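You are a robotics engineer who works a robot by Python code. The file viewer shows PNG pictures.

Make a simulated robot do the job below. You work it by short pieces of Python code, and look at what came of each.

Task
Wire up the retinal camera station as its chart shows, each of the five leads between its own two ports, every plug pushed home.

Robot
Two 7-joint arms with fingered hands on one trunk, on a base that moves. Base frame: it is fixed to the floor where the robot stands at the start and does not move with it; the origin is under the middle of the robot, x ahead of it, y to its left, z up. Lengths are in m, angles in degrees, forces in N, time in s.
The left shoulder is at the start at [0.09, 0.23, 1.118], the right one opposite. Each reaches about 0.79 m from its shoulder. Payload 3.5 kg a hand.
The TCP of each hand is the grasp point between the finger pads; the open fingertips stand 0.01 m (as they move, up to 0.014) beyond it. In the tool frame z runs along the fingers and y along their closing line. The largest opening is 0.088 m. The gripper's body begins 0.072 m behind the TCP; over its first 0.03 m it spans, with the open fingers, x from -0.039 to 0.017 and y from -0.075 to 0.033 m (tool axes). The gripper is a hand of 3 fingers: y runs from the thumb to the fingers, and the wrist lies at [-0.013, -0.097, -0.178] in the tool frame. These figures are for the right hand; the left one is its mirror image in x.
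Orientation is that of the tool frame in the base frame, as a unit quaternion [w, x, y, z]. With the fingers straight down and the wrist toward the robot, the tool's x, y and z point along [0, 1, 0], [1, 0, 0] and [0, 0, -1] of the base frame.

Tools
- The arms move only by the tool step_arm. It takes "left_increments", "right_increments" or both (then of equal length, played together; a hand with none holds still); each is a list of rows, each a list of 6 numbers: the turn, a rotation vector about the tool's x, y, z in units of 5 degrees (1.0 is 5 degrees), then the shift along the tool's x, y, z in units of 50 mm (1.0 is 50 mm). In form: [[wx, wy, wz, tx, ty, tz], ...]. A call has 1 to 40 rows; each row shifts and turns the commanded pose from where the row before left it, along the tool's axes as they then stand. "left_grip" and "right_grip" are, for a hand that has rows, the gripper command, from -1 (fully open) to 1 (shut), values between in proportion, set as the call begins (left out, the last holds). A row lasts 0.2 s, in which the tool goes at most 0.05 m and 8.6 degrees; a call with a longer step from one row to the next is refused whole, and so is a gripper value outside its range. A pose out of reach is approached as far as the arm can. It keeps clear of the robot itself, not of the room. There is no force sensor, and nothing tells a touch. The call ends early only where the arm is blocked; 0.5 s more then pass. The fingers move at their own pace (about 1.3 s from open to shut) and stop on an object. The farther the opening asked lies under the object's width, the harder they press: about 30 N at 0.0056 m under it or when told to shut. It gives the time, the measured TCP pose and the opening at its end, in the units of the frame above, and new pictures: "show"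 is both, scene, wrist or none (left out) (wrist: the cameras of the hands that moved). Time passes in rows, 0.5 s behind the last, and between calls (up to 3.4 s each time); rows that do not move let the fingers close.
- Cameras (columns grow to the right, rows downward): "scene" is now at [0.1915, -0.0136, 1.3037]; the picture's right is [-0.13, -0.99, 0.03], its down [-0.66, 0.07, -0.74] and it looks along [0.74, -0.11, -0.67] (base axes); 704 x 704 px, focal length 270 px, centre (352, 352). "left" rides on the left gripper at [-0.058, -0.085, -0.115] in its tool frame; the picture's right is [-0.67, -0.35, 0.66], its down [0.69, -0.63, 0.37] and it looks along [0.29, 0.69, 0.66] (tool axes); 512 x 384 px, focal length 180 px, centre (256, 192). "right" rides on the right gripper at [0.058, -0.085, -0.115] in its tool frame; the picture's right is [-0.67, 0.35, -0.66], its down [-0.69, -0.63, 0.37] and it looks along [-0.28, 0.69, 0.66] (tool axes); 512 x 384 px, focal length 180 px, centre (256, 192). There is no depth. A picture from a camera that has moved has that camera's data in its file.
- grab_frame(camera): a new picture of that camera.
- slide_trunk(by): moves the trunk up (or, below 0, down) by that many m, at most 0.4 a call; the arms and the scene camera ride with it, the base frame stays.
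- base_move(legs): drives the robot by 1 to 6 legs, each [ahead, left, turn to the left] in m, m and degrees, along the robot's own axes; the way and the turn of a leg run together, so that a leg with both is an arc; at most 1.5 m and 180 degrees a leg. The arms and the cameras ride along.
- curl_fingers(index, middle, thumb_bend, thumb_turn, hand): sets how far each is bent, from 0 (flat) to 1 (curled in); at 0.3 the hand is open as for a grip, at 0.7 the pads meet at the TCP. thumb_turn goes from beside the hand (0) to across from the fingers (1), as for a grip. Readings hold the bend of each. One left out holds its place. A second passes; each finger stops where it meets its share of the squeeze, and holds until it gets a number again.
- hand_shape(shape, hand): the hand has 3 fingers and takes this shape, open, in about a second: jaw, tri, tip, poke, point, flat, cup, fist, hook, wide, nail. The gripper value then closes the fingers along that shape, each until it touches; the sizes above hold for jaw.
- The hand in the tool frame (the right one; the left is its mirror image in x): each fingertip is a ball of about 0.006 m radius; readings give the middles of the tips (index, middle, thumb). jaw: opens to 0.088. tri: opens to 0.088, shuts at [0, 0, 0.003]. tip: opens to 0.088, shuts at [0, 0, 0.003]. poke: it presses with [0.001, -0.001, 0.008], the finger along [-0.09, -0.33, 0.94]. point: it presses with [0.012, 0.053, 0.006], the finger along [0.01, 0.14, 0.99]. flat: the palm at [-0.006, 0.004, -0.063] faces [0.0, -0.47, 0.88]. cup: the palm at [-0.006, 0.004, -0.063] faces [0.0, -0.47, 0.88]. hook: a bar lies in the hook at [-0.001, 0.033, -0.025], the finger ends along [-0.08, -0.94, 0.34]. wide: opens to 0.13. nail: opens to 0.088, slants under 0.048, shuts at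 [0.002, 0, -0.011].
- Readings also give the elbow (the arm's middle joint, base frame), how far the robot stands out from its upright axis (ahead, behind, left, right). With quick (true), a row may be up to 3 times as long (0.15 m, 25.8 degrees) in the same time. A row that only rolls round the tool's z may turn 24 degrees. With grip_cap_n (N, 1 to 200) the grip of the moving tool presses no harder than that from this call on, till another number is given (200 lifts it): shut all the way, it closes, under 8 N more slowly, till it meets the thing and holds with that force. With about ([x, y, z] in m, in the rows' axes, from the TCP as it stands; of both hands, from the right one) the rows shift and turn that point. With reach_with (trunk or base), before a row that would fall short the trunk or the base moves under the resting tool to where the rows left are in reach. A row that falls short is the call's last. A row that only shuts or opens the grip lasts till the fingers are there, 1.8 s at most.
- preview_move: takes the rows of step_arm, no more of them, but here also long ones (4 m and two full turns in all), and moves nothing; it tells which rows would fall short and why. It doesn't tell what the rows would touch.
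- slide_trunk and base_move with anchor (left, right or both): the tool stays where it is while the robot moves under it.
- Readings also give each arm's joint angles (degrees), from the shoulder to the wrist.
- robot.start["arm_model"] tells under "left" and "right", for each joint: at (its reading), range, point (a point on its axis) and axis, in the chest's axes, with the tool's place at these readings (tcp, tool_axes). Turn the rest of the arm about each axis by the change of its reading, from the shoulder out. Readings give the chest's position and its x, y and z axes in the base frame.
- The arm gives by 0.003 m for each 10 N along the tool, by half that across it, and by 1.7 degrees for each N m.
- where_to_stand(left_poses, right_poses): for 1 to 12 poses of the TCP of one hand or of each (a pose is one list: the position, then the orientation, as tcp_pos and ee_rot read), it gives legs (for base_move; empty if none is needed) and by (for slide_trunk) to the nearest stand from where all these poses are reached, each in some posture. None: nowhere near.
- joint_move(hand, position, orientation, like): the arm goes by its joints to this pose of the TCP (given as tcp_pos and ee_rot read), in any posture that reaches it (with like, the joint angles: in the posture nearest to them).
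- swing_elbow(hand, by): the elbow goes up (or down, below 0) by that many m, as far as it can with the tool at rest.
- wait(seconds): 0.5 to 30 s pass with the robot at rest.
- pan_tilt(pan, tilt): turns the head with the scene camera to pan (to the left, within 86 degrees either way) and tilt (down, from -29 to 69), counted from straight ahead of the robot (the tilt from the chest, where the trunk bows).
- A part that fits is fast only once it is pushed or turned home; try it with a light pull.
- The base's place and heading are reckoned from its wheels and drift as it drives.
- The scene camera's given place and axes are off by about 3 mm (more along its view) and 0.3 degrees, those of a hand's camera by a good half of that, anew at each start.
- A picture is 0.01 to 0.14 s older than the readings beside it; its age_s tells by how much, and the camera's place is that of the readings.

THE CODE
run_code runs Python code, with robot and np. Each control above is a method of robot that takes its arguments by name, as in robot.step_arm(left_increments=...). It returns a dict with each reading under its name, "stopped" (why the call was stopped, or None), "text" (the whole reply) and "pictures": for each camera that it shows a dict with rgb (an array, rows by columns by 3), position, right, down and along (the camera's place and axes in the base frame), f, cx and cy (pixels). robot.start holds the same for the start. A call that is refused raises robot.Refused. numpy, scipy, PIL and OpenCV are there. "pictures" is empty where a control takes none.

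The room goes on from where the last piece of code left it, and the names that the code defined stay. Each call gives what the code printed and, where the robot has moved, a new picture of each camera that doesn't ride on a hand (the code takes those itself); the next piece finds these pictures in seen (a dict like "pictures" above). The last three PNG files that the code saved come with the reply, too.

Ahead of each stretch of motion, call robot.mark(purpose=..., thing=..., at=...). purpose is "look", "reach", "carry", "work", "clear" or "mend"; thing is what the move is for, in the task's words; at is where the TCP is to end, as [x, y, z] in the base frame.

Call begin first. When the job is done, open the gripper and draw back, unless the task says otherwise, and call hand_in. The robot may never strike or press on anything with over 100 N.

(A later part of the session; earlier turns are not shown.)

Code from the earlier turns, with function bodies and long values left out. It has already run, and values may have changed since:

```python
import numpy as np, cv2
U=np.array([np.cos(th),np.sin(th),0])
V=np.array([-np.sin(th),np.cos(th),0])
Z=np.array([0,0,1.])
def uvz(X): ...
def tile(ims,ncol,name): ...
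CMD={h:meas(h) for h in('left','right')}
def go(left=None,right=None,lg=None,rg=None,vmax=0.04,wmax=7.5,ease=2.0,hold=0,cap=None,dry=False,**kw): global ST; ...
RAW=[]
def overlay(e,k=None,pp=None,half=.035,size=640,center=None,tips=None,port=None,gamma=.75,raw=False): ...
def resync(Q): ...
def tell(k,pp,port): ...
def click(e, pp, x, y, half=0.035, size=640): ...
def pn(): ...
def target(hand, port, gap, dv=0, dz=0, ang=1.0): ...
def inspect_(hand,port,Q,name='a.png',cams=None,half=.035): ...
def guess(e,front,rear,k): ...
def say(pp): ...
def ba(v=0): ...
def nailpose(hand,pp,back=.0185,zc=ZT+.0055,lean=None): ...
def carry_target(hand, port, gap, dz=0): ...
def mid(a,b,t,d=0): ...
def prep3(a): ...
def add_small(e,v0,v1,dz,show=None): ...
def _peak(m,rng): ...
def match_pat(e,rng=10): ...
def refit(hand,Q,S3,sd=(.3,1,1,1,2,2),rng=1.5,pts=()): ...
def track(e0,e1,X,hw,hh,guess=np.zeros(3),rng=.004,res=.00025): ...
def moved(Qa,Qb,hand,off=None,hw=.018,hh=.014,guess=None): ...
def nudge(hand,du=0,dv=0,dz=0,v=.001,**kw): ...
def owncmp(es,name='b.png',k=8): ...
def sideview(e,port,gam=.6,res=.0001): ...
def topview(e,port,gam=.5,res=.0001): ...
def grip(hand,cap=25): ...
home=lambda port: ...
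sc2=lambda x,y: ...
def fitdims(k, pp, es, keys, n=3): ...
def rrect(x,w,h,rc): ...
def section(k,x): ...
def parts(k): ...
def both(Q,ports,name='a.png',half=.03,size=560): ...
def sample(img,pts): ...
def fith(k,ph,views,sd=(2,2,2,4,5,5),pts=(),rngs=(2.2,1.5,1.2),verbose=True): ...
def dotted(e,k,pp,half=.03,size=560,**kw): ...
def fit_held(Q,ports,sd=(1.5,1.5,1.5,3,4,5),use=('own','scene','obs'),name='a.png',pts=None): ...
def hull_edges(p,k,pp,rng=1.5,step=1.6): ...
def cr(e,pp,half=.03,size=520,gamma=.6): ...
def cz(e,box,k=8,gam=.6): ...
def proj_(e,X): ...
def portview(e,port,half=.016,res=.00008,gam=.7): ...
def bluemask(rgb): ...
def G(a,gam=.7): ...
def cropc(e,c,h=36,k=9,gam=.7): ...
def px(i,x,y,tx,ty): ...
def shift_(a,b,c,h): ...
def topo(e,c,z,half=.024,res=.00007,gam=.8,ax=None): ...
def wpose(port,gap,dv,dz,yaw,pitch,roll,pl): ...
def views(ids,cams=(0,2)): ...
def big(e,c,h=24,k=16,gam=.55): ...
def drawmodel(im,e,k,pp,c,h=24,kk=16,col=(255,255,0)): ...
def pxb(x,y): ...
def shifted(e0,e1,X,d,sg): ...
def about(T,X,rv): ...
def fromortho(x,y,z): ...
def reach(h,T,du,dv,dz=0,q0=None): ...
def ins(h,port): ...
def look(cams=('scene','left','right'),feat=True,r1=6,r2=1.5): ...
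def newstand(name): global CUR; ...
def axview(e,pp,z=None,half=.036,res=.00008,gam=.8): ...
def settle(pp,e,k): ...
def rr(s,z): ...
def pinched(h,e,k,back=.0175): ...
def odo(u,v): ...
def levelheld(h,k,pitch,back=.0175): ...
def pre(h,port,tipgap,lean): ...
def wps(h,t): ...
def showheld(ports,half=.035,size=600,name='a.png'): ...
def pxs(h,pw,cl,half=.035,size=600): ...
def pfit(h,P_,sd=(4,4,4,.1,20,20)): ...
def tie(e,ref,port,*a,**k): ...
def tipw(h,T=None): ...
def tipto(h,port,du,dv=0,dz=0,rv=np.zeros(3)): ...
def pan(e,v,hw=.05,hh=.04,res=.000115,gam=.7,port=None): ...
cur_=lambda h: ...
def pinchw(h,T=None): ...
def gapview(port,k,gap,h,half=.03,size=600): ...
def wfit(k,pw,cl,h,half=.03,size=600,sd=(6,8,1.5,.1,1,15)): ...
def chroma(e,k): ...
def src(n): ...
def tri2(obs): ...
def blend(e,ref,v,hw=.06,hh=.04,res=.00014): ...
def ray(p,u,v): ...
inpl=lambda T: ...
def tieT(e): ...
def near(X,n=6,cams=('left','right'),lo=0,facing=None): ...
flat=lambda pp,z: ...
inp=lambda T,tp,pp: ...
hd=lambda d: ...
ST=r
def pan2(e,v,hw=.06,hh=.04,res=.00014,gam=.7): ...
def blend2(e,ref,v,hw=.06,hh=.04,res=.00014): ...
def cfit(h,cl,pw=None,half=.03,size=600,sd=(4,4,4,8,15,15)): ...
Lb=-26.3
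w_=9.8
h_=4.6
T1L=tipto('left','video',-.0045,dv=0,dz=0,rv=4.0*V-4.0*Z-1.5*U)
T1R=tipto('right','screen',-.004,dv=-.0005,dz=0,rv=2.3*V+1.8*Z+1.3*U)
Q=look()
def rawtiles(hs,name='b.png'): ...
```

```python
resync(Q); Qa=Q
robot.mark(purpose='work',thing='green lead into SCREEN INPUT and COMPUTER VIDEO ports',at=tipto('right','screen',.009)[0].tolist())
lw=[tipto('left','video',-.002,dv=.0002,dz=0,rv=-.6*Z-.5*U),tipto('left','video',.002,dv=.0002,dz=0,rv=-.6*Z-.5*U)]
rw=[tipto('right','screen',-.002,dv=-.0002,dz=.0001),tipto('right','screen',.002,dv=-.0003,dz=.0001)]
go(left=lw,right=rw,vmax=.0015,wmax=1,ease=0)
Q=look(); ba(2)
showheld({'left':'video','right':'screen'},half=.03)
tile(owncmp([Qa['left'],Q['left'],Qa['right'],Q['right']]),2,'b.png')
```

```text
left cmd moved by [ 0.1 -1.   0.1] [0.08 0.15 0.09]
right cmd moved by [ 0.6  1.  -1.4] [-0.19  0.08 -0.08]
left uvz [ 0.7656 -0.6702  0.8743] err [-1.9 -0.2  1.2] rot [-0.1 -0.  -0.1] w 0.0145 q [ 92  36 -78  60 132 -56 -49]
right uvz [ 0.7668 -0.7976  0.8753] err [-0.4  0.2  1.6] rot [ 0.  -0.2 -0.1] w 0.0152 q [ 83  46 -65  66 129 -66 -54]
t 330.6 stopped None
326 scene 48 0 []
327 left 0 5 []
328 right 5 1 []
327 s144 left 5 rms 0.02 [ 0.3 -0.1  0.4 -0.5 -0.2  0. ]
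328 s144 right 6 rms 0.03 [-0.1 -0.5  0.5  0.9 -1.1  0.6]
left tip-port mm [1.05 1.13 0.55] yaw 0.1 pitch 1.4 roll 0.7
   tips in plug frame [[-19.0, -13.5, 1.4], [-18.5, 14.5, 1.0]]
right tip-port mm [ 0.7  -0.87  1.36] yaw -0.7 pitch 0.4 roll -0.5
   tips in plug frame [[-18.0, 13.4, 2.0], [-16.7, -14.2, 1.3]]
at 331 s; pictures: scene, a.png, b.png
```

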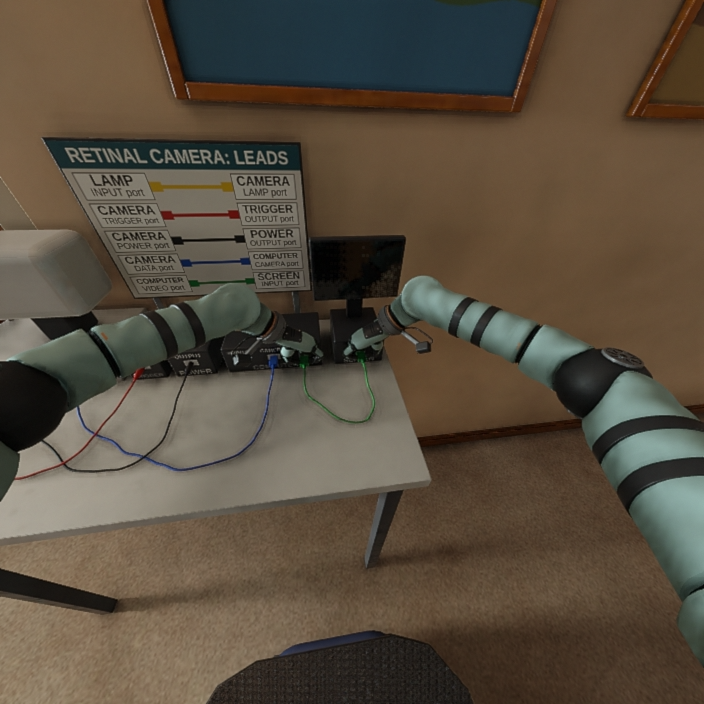

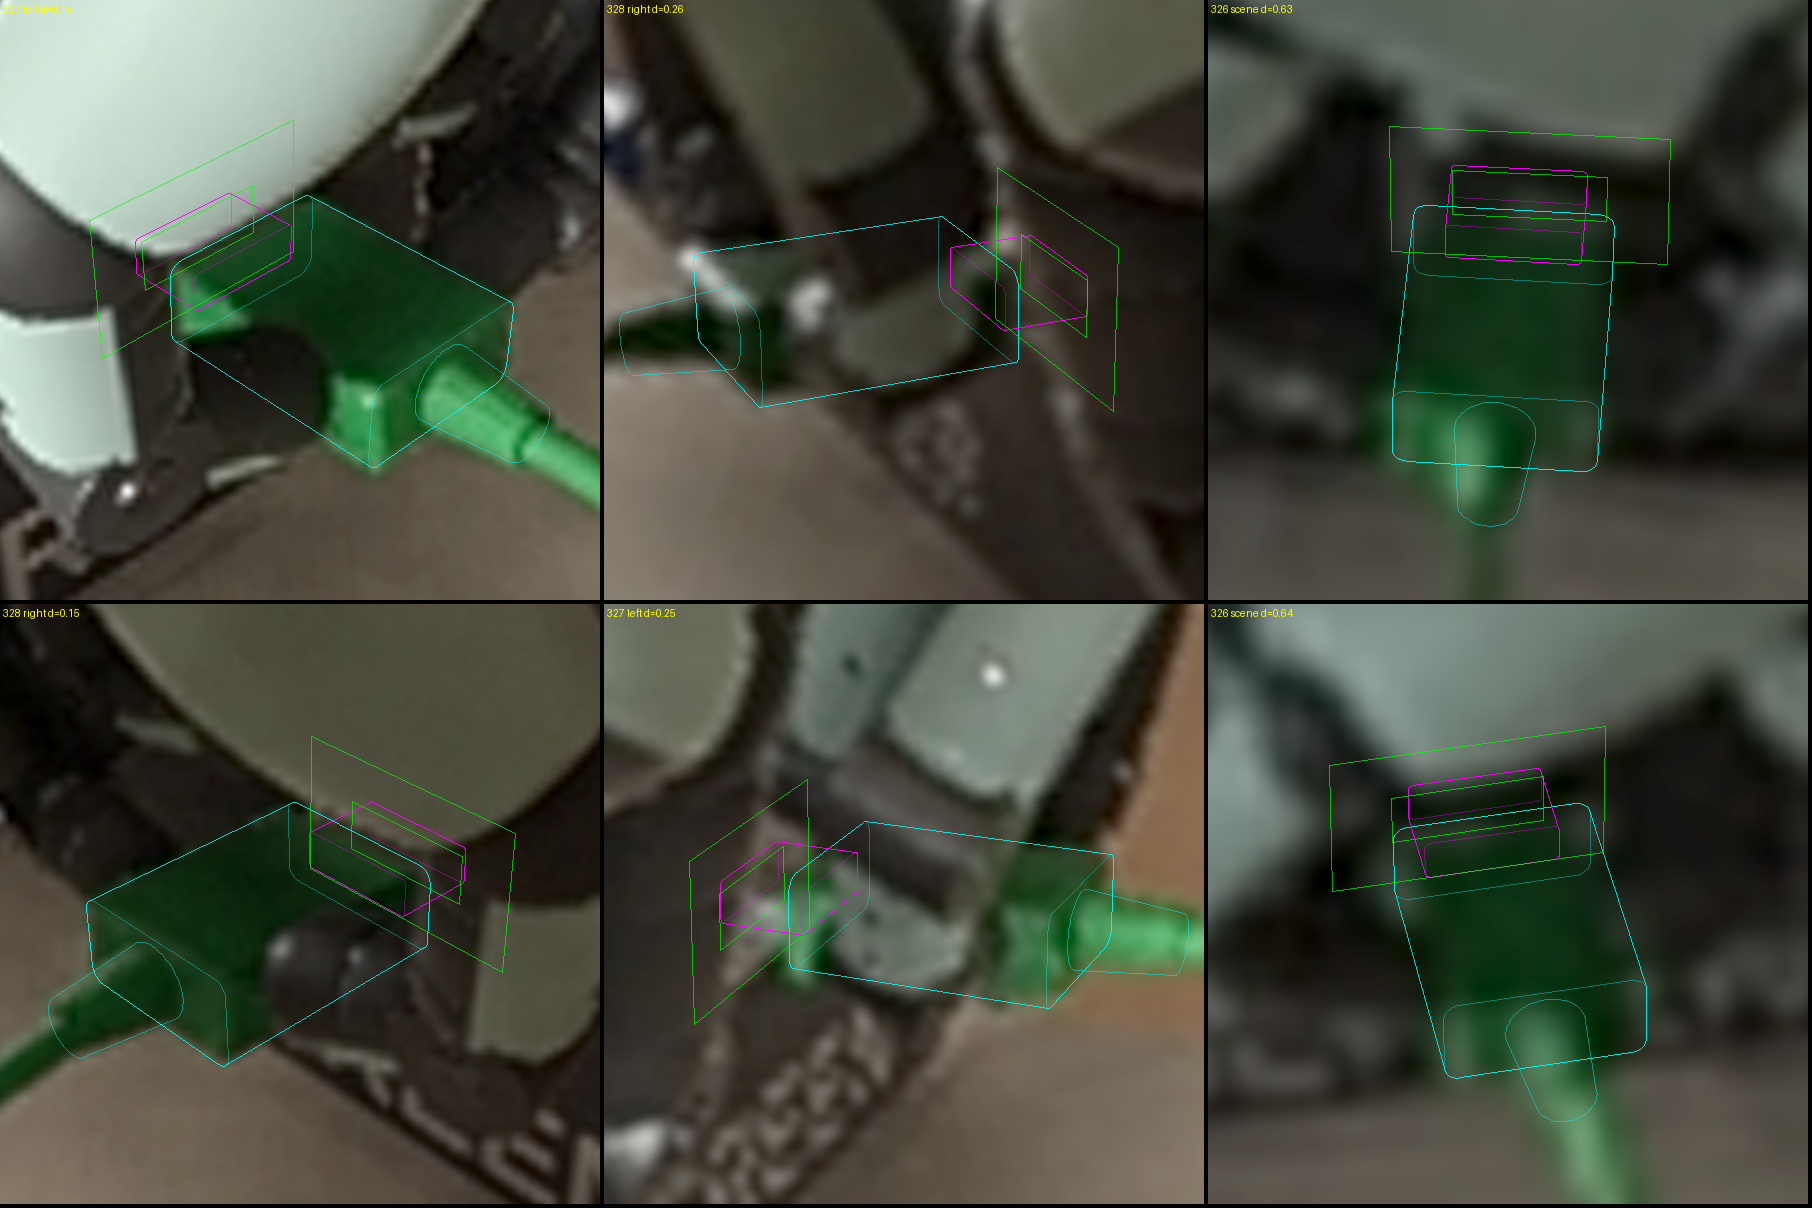

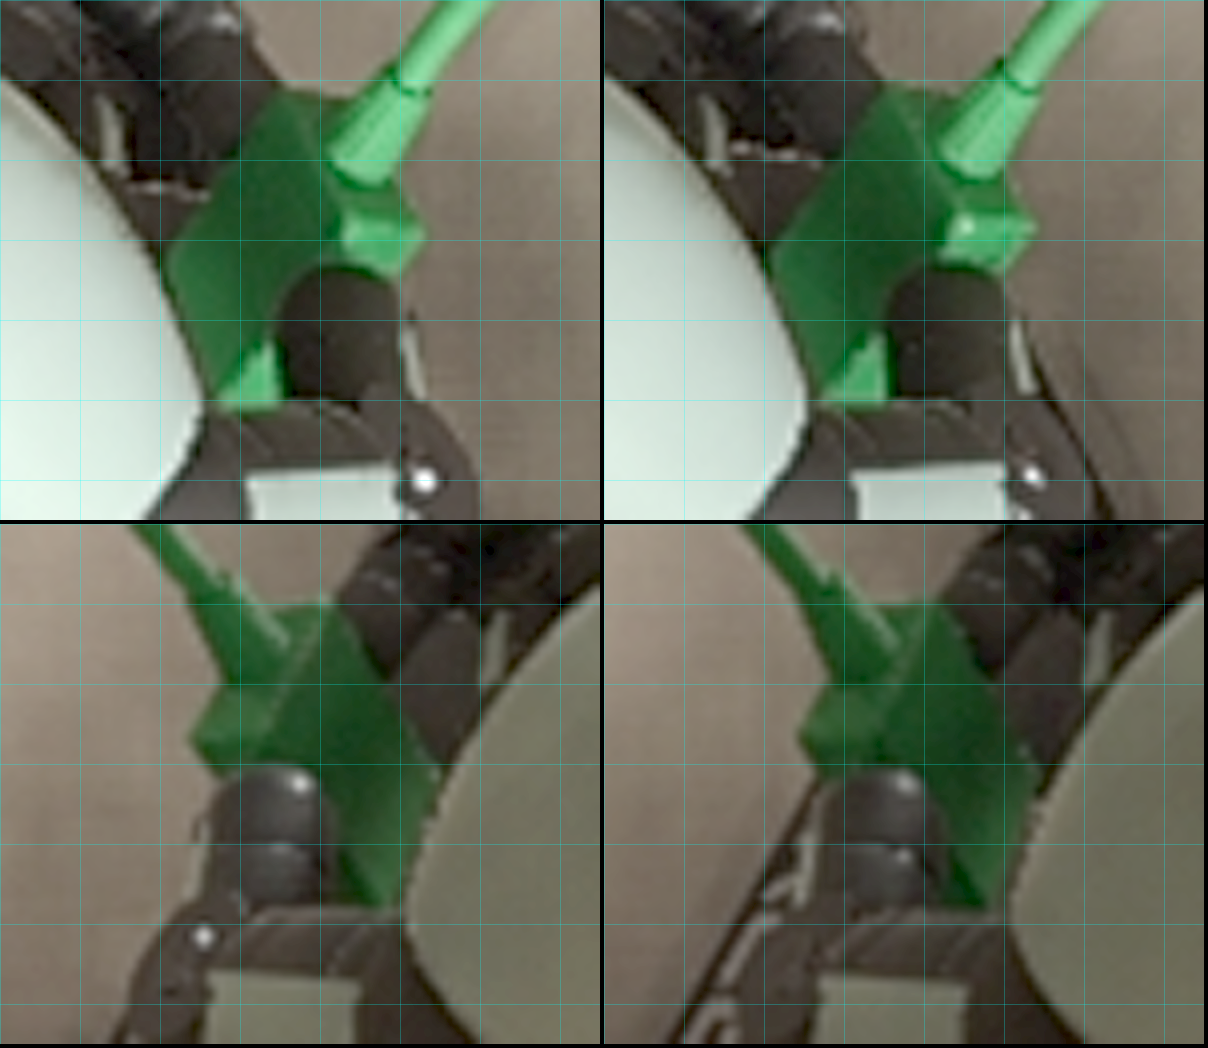

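```python
Qb=Q
pl,Rl=CMD['left']; p0,R0=CMD['right']
go(left=[(pl-.0009*V-.0005*Z,Rl),(pl-.0009*V-.0005*Z+.003*U,Rl)],right=[(p0+.0004*V-.0012*Z,R0),(p0+.0002*V-.0012*Z+.003*U,R0)],vmax=.001,ease=0)
Q=look(); ba(2)
showheld({'left':'video','right':'screen'},half=.03)
tile(owncmp([Qa['left'],Q['left'],Qa['right'],Q['right']]),2,'b.png')
```

```text
left uvz [ 0.7691 -0.6703  0.8726] err [-1.5  0.6  0. ] rot [-0.1  0.1 -0.1] w 0.0143 q [ 92  35 -77  59 132 -57 -50]
right uvz [ 0.7674 -0.7992  0.8747] err [-2.8 -1.6  2.2] rot [ 0.2  0.1 -0.1] w 0.0148 q [ 83  44 -65  63 130 -67 -54]
t 332.1 stopped None
329 scene 48 0 []
330 left 0 5 []
331 right 4 1 []
330 s145 left 5 rms 0.03 [-0.4  0.4 -0.8  0.1  0.4  0.2]
331 s145 right 5 rms 0.03 [-0.   0.6 -0.1 -1.1 -0.3  1. ]
left tip-port mm [ 2.55 -0.86 -0.46] yaw 0.0 pitch 1.4 roll 0.8
   tips in plug frame [[-18.0, -13.2, 0.8], [-17.7, 13.6, 0.6]]
right tip-port mm [ 3.35 -0.61  0.39] yaw -0.5 pitch 0.0 roll -0.5
   tips in plug frame [[-19.2, 13.3, 1.6], [-18.0, -14.6, 1.6]]
at 332 s; pictures: scene, a.png, b.png
```

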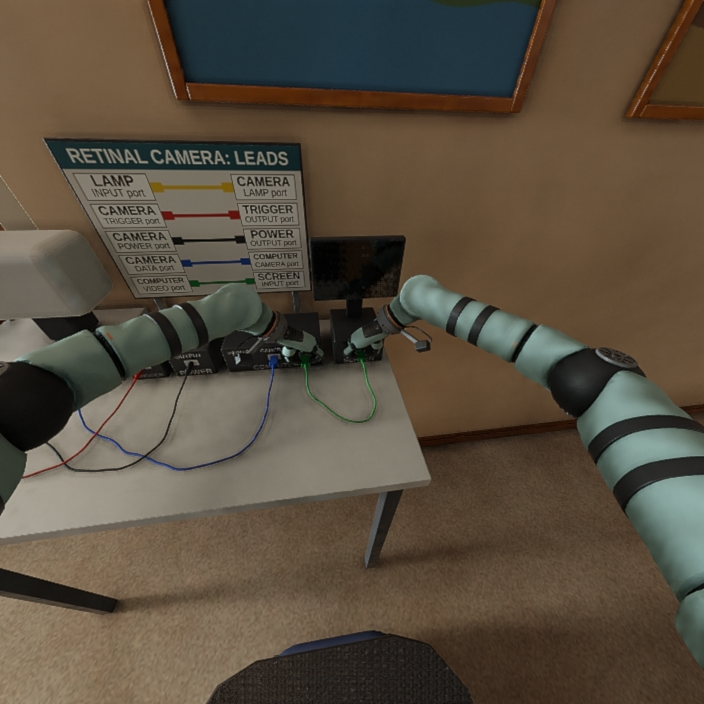

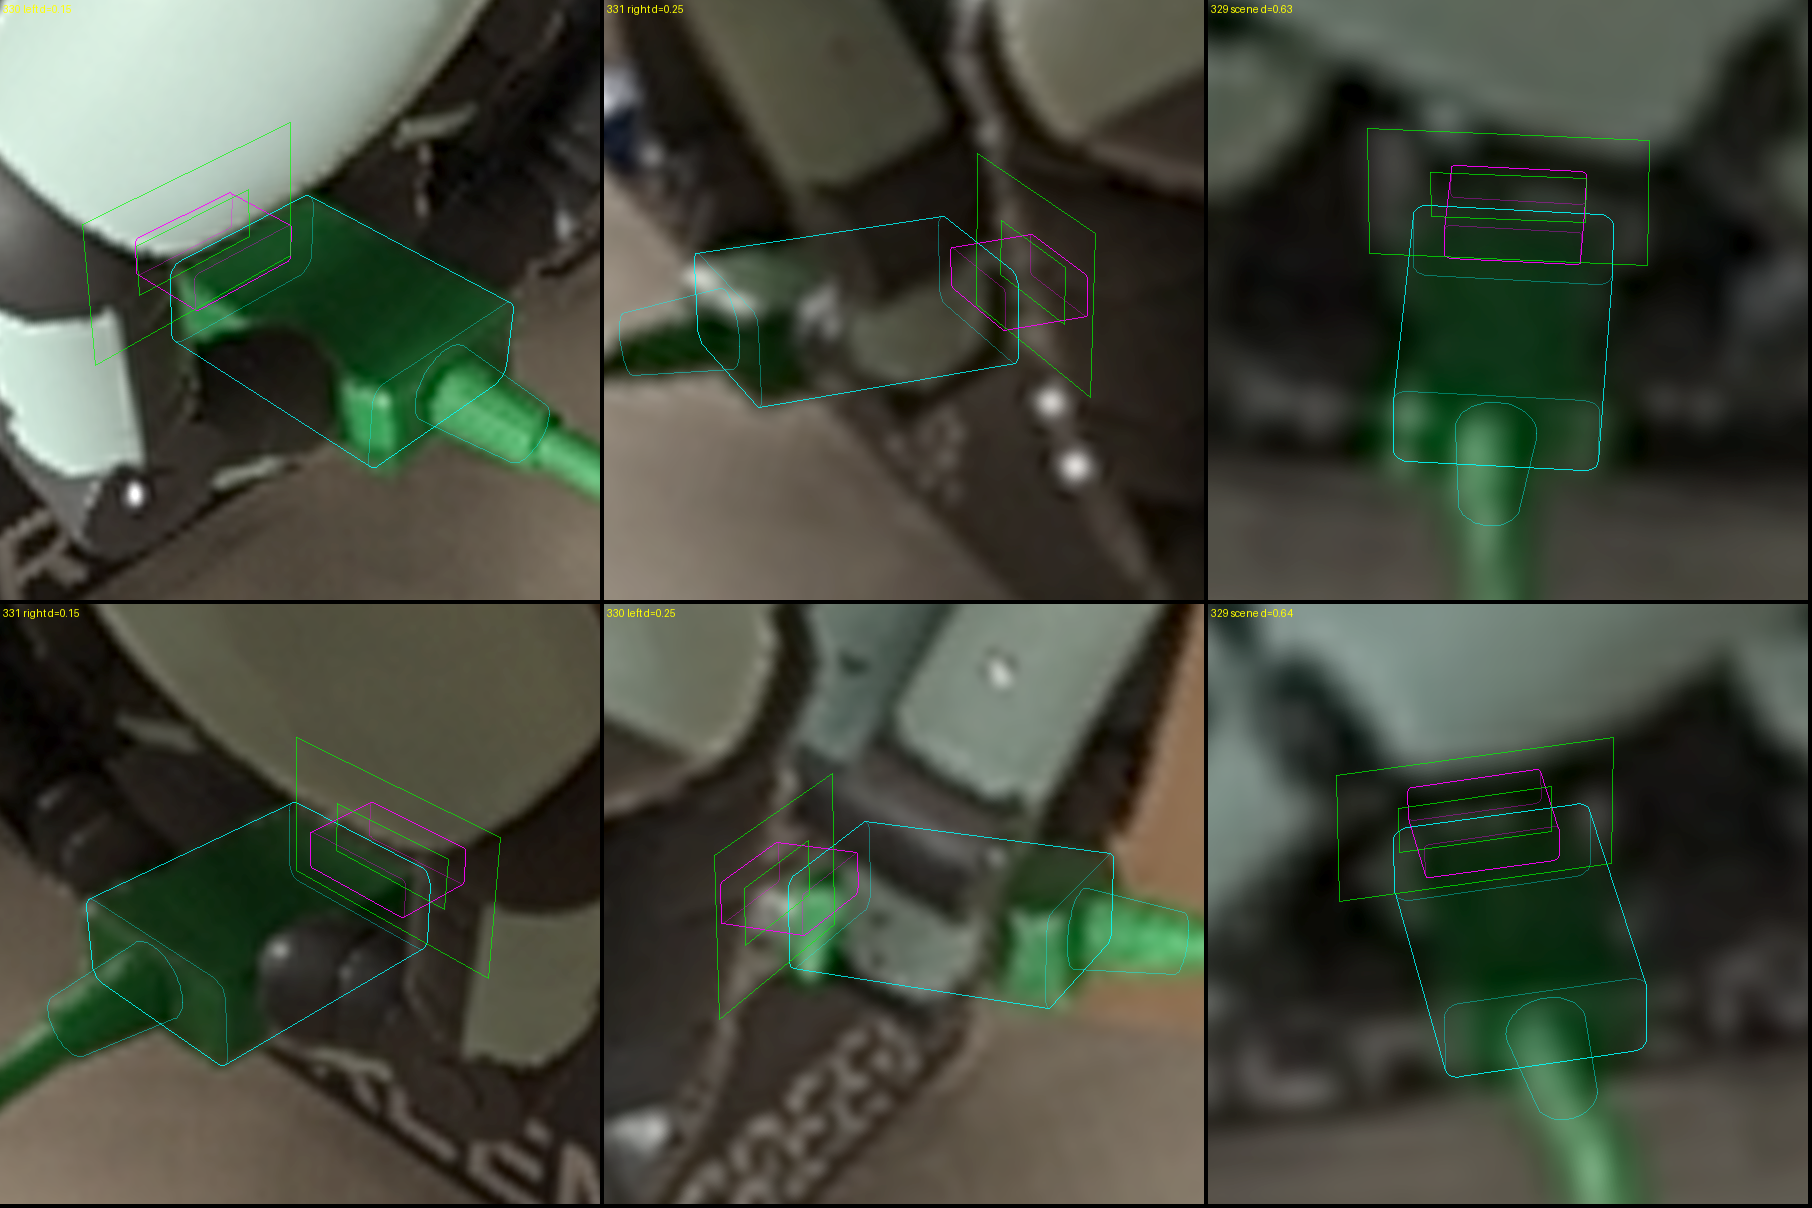

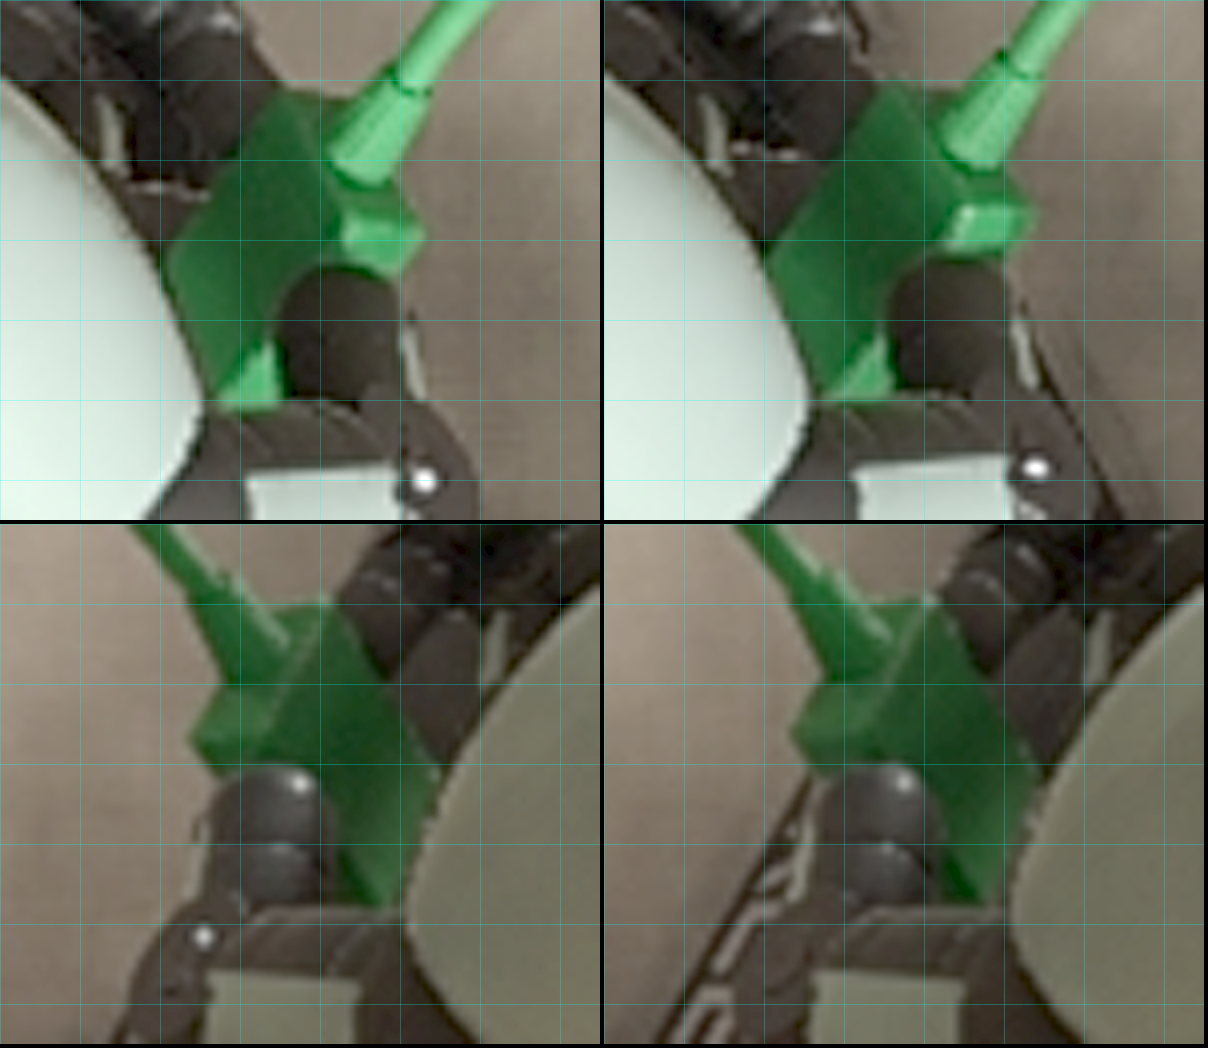

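```python
Qc=Q
p0,R0=CMD['right']
go(right=[(p0+.007*U-.0006*V-.0003*Z,R0)],rg=1,cap=25,vmax=.002,ease=0)
Q=look(); ba(2)
showheld({'left':'video','right':'screen'},half=.03)
tile(gapview('screen','g',0,'right'),3,'b.png')
```

```text
left uvz [ 0.7692 -0.67    0.8725] err [-1.4  0.8 -0.1] rot [-0.1  0.1 -0.1] w 0.0143 q [ 92  35 -77  58 132 -57 -50]
right uvz [ 0.7739 -0.7977  0.8736] err [-3.3  0.6  1.4] rot [ 0.2  0.3 -0.2] w 0.0138 q [ 83  43 -64  61 130 -68 -56]
t 333.4 stopped None
332 scene 48 0 []
333 left 0 4 []
334 right 5 1 []
333 s146 left 4 rms 0.01 [-0.4  0.3 -0.6  0.1  0.4  0.1]
334 s146 right 6 rms 0.08 [-0.9  0.2 -0.1 -0.7 -0.4  0.8]
left tip-port mm [ 2.75 -0.66 -0.45] yaw 0.1 pitch 1.4 roll 0.8
   tips in plug frame [[-18.0, -13.2, 0.8], [-17.7, 13.6, 0.6]]
right tip-port mm [ 9.53 -0.8   0.29] yaw -0.6 pitch 0.1 roll -0.5
   tips in plug frame [[-20.2, 12.2, 1.4], [-19.9, -12.6, 1.6]]
at 333 s; pictures: scene, a.png, b.png
```

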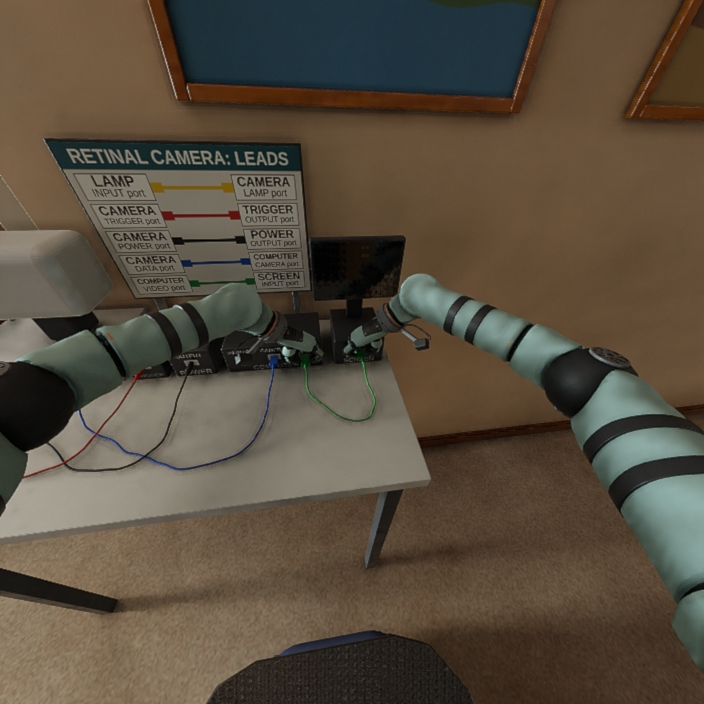

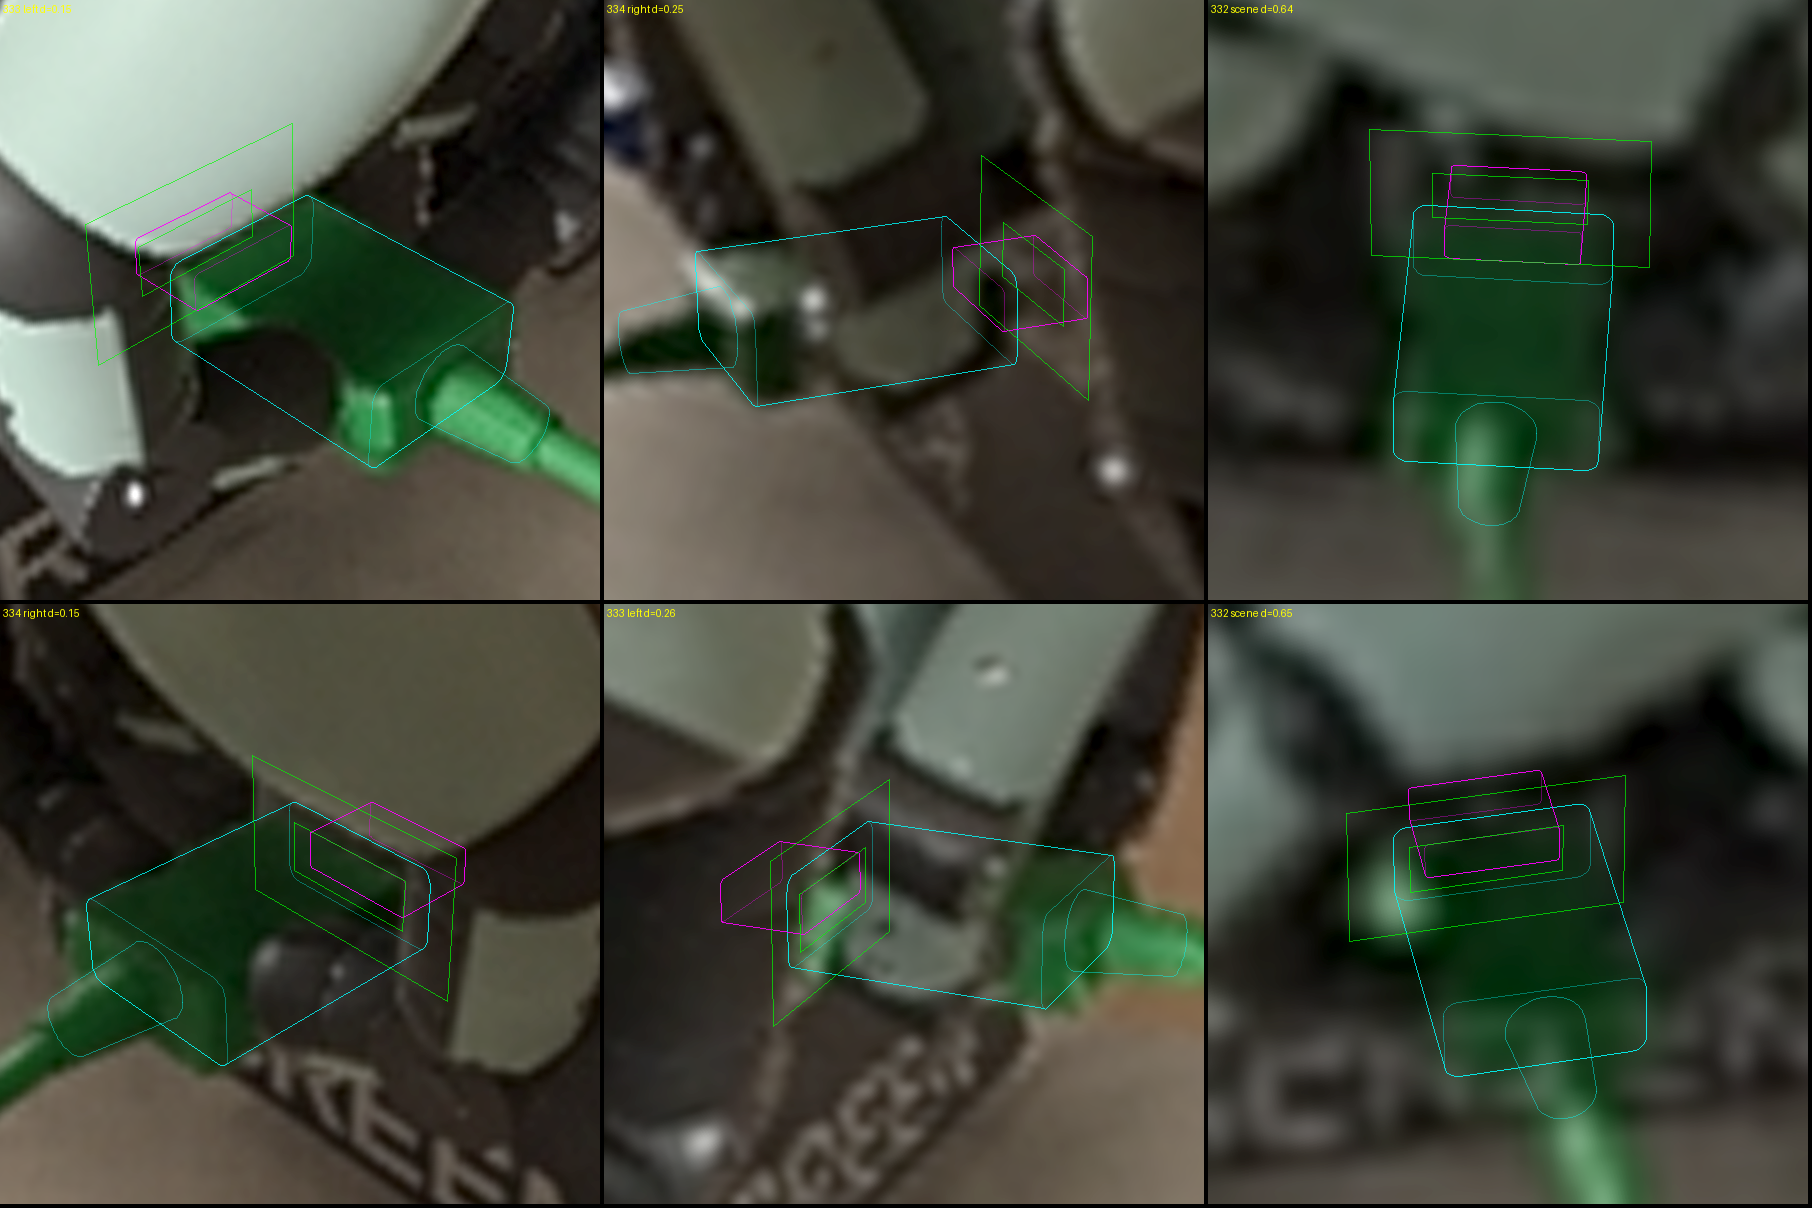

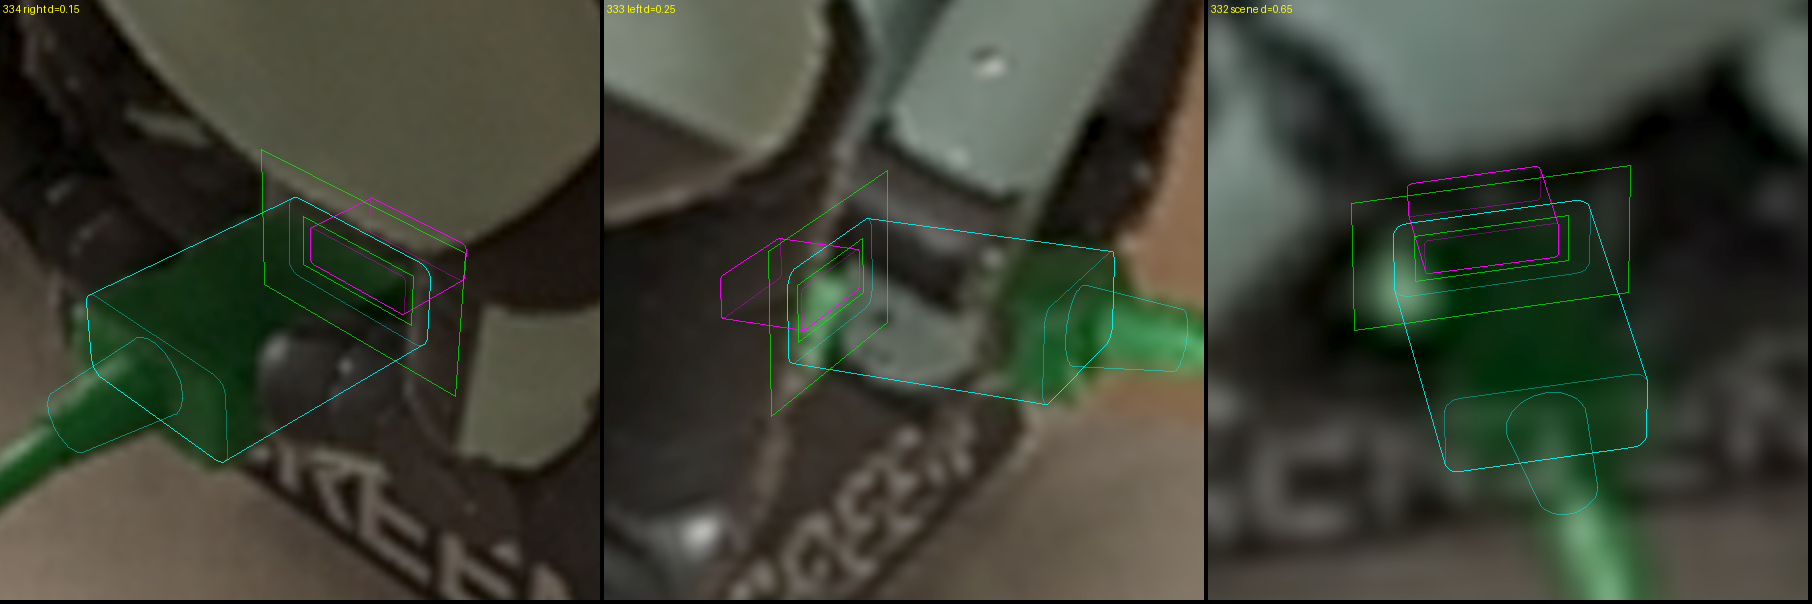

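```python
v0=gapview('screen','g',0,'right')
nudge('right',du=.004,dv=-.0004,v=.002)
Q=look(); ba(2); v1=gapview('screen','g',0,'right')
nudge('right',du=.0025,dv=-.0003,v=.0015)
Q=look(); ba(2)
tile(v1+gapview('screen','g',0,'right'),3,'b.png')
print(np.round(np.array(ST['right_fingertips'])*1e3,1))
```

```text
left uvz [ 0.7669 -0.6702  0.873 ] err [-3.7  0.7  0.4] rot [-0.1 -0.  -0.1] w 0.0143 q [ 92  35 -77  58 132 -57 -50]
right uvz [ 0.7755 -0.7959  0.8746] err [-5.7  2.8  2.4] rot [ 0.1  0.3 -0. ] w 0.0138 q [ 84  42 -64  59 131 -69 -56]
t 334.3 stopped None
335 scene 48 0 []
336 left 0 5 []
337 right 5 1 []
336 s147 left 5 rms 0.02 [-0.4  0.3 -0.7  0.1  0.4  0.1]
337 s147 right 6 rms 0.05 [ 0.8 -0.6  0.3 -0.7 -0.4  0.4]
left uvz [ 0.7665 -0.6699  0.8732] err [-4.   0.9  0.6] rot [-0.1 -0.  -0.1] w 0.0142 q [ 92  35 -77  58 132 -58 -50]
right uvz [ 0.779  -0.7984  0.8752] err [-4.7  0.6  3. ] rot [ 0.1  0.3 -0. ] w 0.0138 q [ 84  42 -64  58 131 -69 -57]
t 335.1 stopped None
338 scene 48 0 []
339 left 0 5 []
340 right 5 1 []
339 s148 left 5 rms 0.01 [ 0.1  0.3 -0.   0.1 -0.   0.1]
340 s148 right 6 rms 0.04 [-0.1  0.4  0.3  0.2  0.3  0.2]
[[  3.   12.4 -10.6]
 [ -7.6  -2.2 -49.4]
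 [  6.1 -13.8 -12. ]]
at 335 s; pictures: scene, b.png
```

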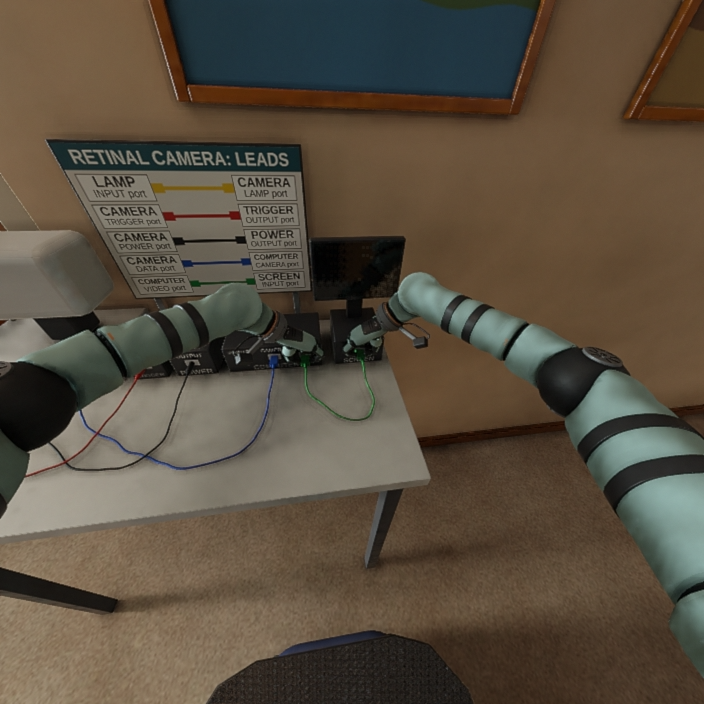

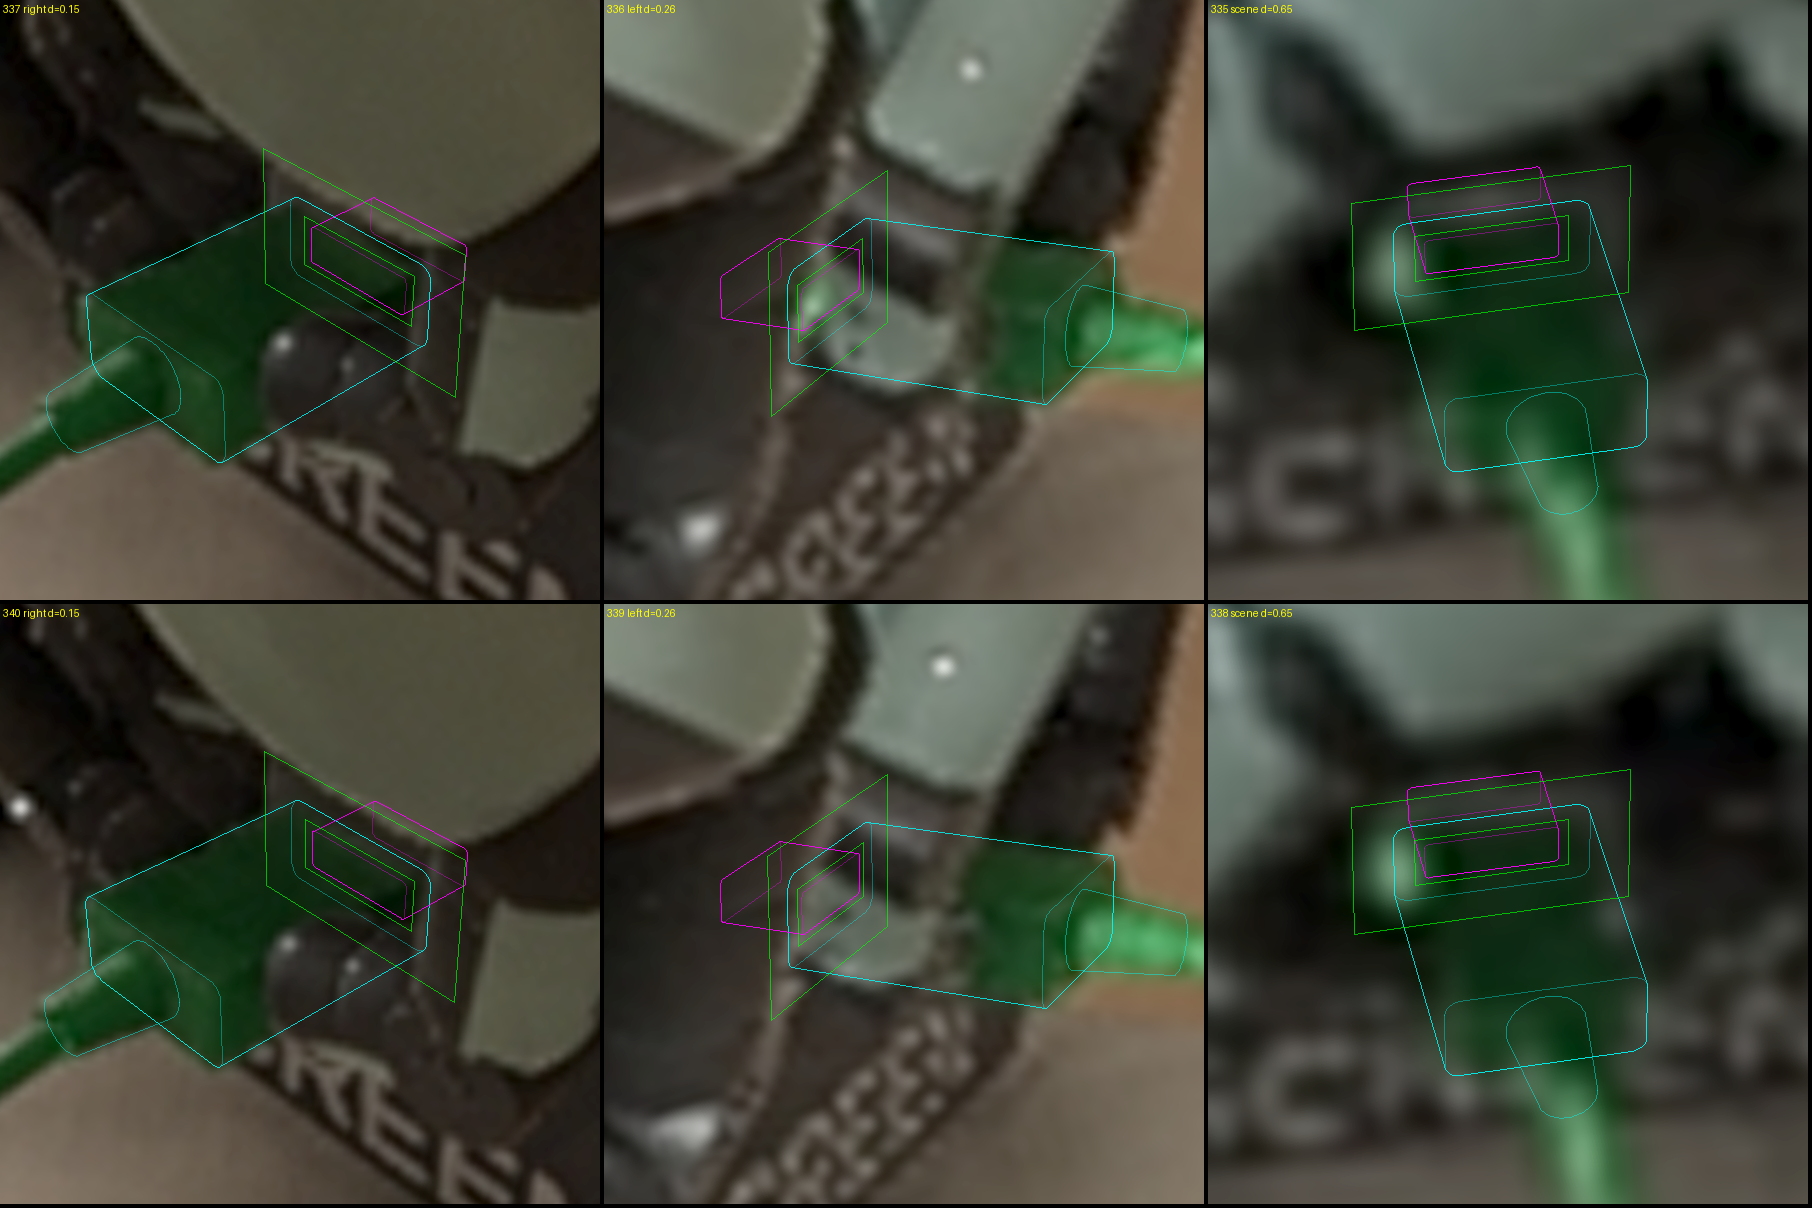

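```python
nudge('right',du=-.0065,dv=.0008,dz=.0005,v=.003)
go(right=[CMD['right']],rg=1,cap=3,ease=0)
nudge('right',du=-.0045,v=.0015)
Q=look(); ba(2)
tile(gapview('screen','g',0,'right')+gapview('video','g',.007,'left'),3,'b.png')
tell('g',cur_('left'),'video')
```

```text
left uvz [ 0.7672 -0.6708  0.8725] err [-3.3  0.1 -0.1] rot [-0.  -0.  -0.1] w 0.014 q [ 92  35 -77  59 132 -57 -49]
right uvz [ 0.7778 -0.7984  0.8756] err [ 0.6 -0.3  2.9] rot [ 0.1 -0.1 -0. ] w 0.0135 q [ 83  43 -64  60 130 -68 -56]
t 335.9 stopped None
left uvz [ 0.7689 -0.6716  0.8742] err [-1.6 -0.7  1.6] rot [-0.1 -0.  -0.2] w 0.014 q [ 92  35 -77  59 132 -57 -49]
right uvz [ 0.7757 -0.797   0.8747] err [-1.5  1.1  2. ] rot [ 0.1  0.1 -0. ] w 0.0152 q [ 83  43 -64  60 130 -68 -56]
t 336.7 stopped None
left uvz [ 0.7691 -0.6714  0.874 ] err [-1.4 -0.6  1.4] rot [-0.1 -0.  -0. ] w 0.014 q [ 92  36 -78  60 132 -57 -49]
right uvz [ 0.773 -0.799  0.874] err [ 0.3 -0.9  1.3] rot [ 0.2  0.1 -0.1] w 0.0162 q [ 84  45 -66  63 131 -66 -55]
t 337.8 stopped None
341 scene 48 0 []
342 left 0 5 []
343 right 5 1 []
342 s151 left 5 rms 0.02 [-0.2  0.2 -0.2  0.2  0.2 -0. ]
343 s151 right 6 rms 0.08 [-0.1 -0.6  0.3  0.2 -0.5  0. ]
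tip-port mm [ 3.41 -0.6  -0.59] yaw 0.2 pitch 1.3 roll 0.7
at 338 s; pictures: scene, b.png
```

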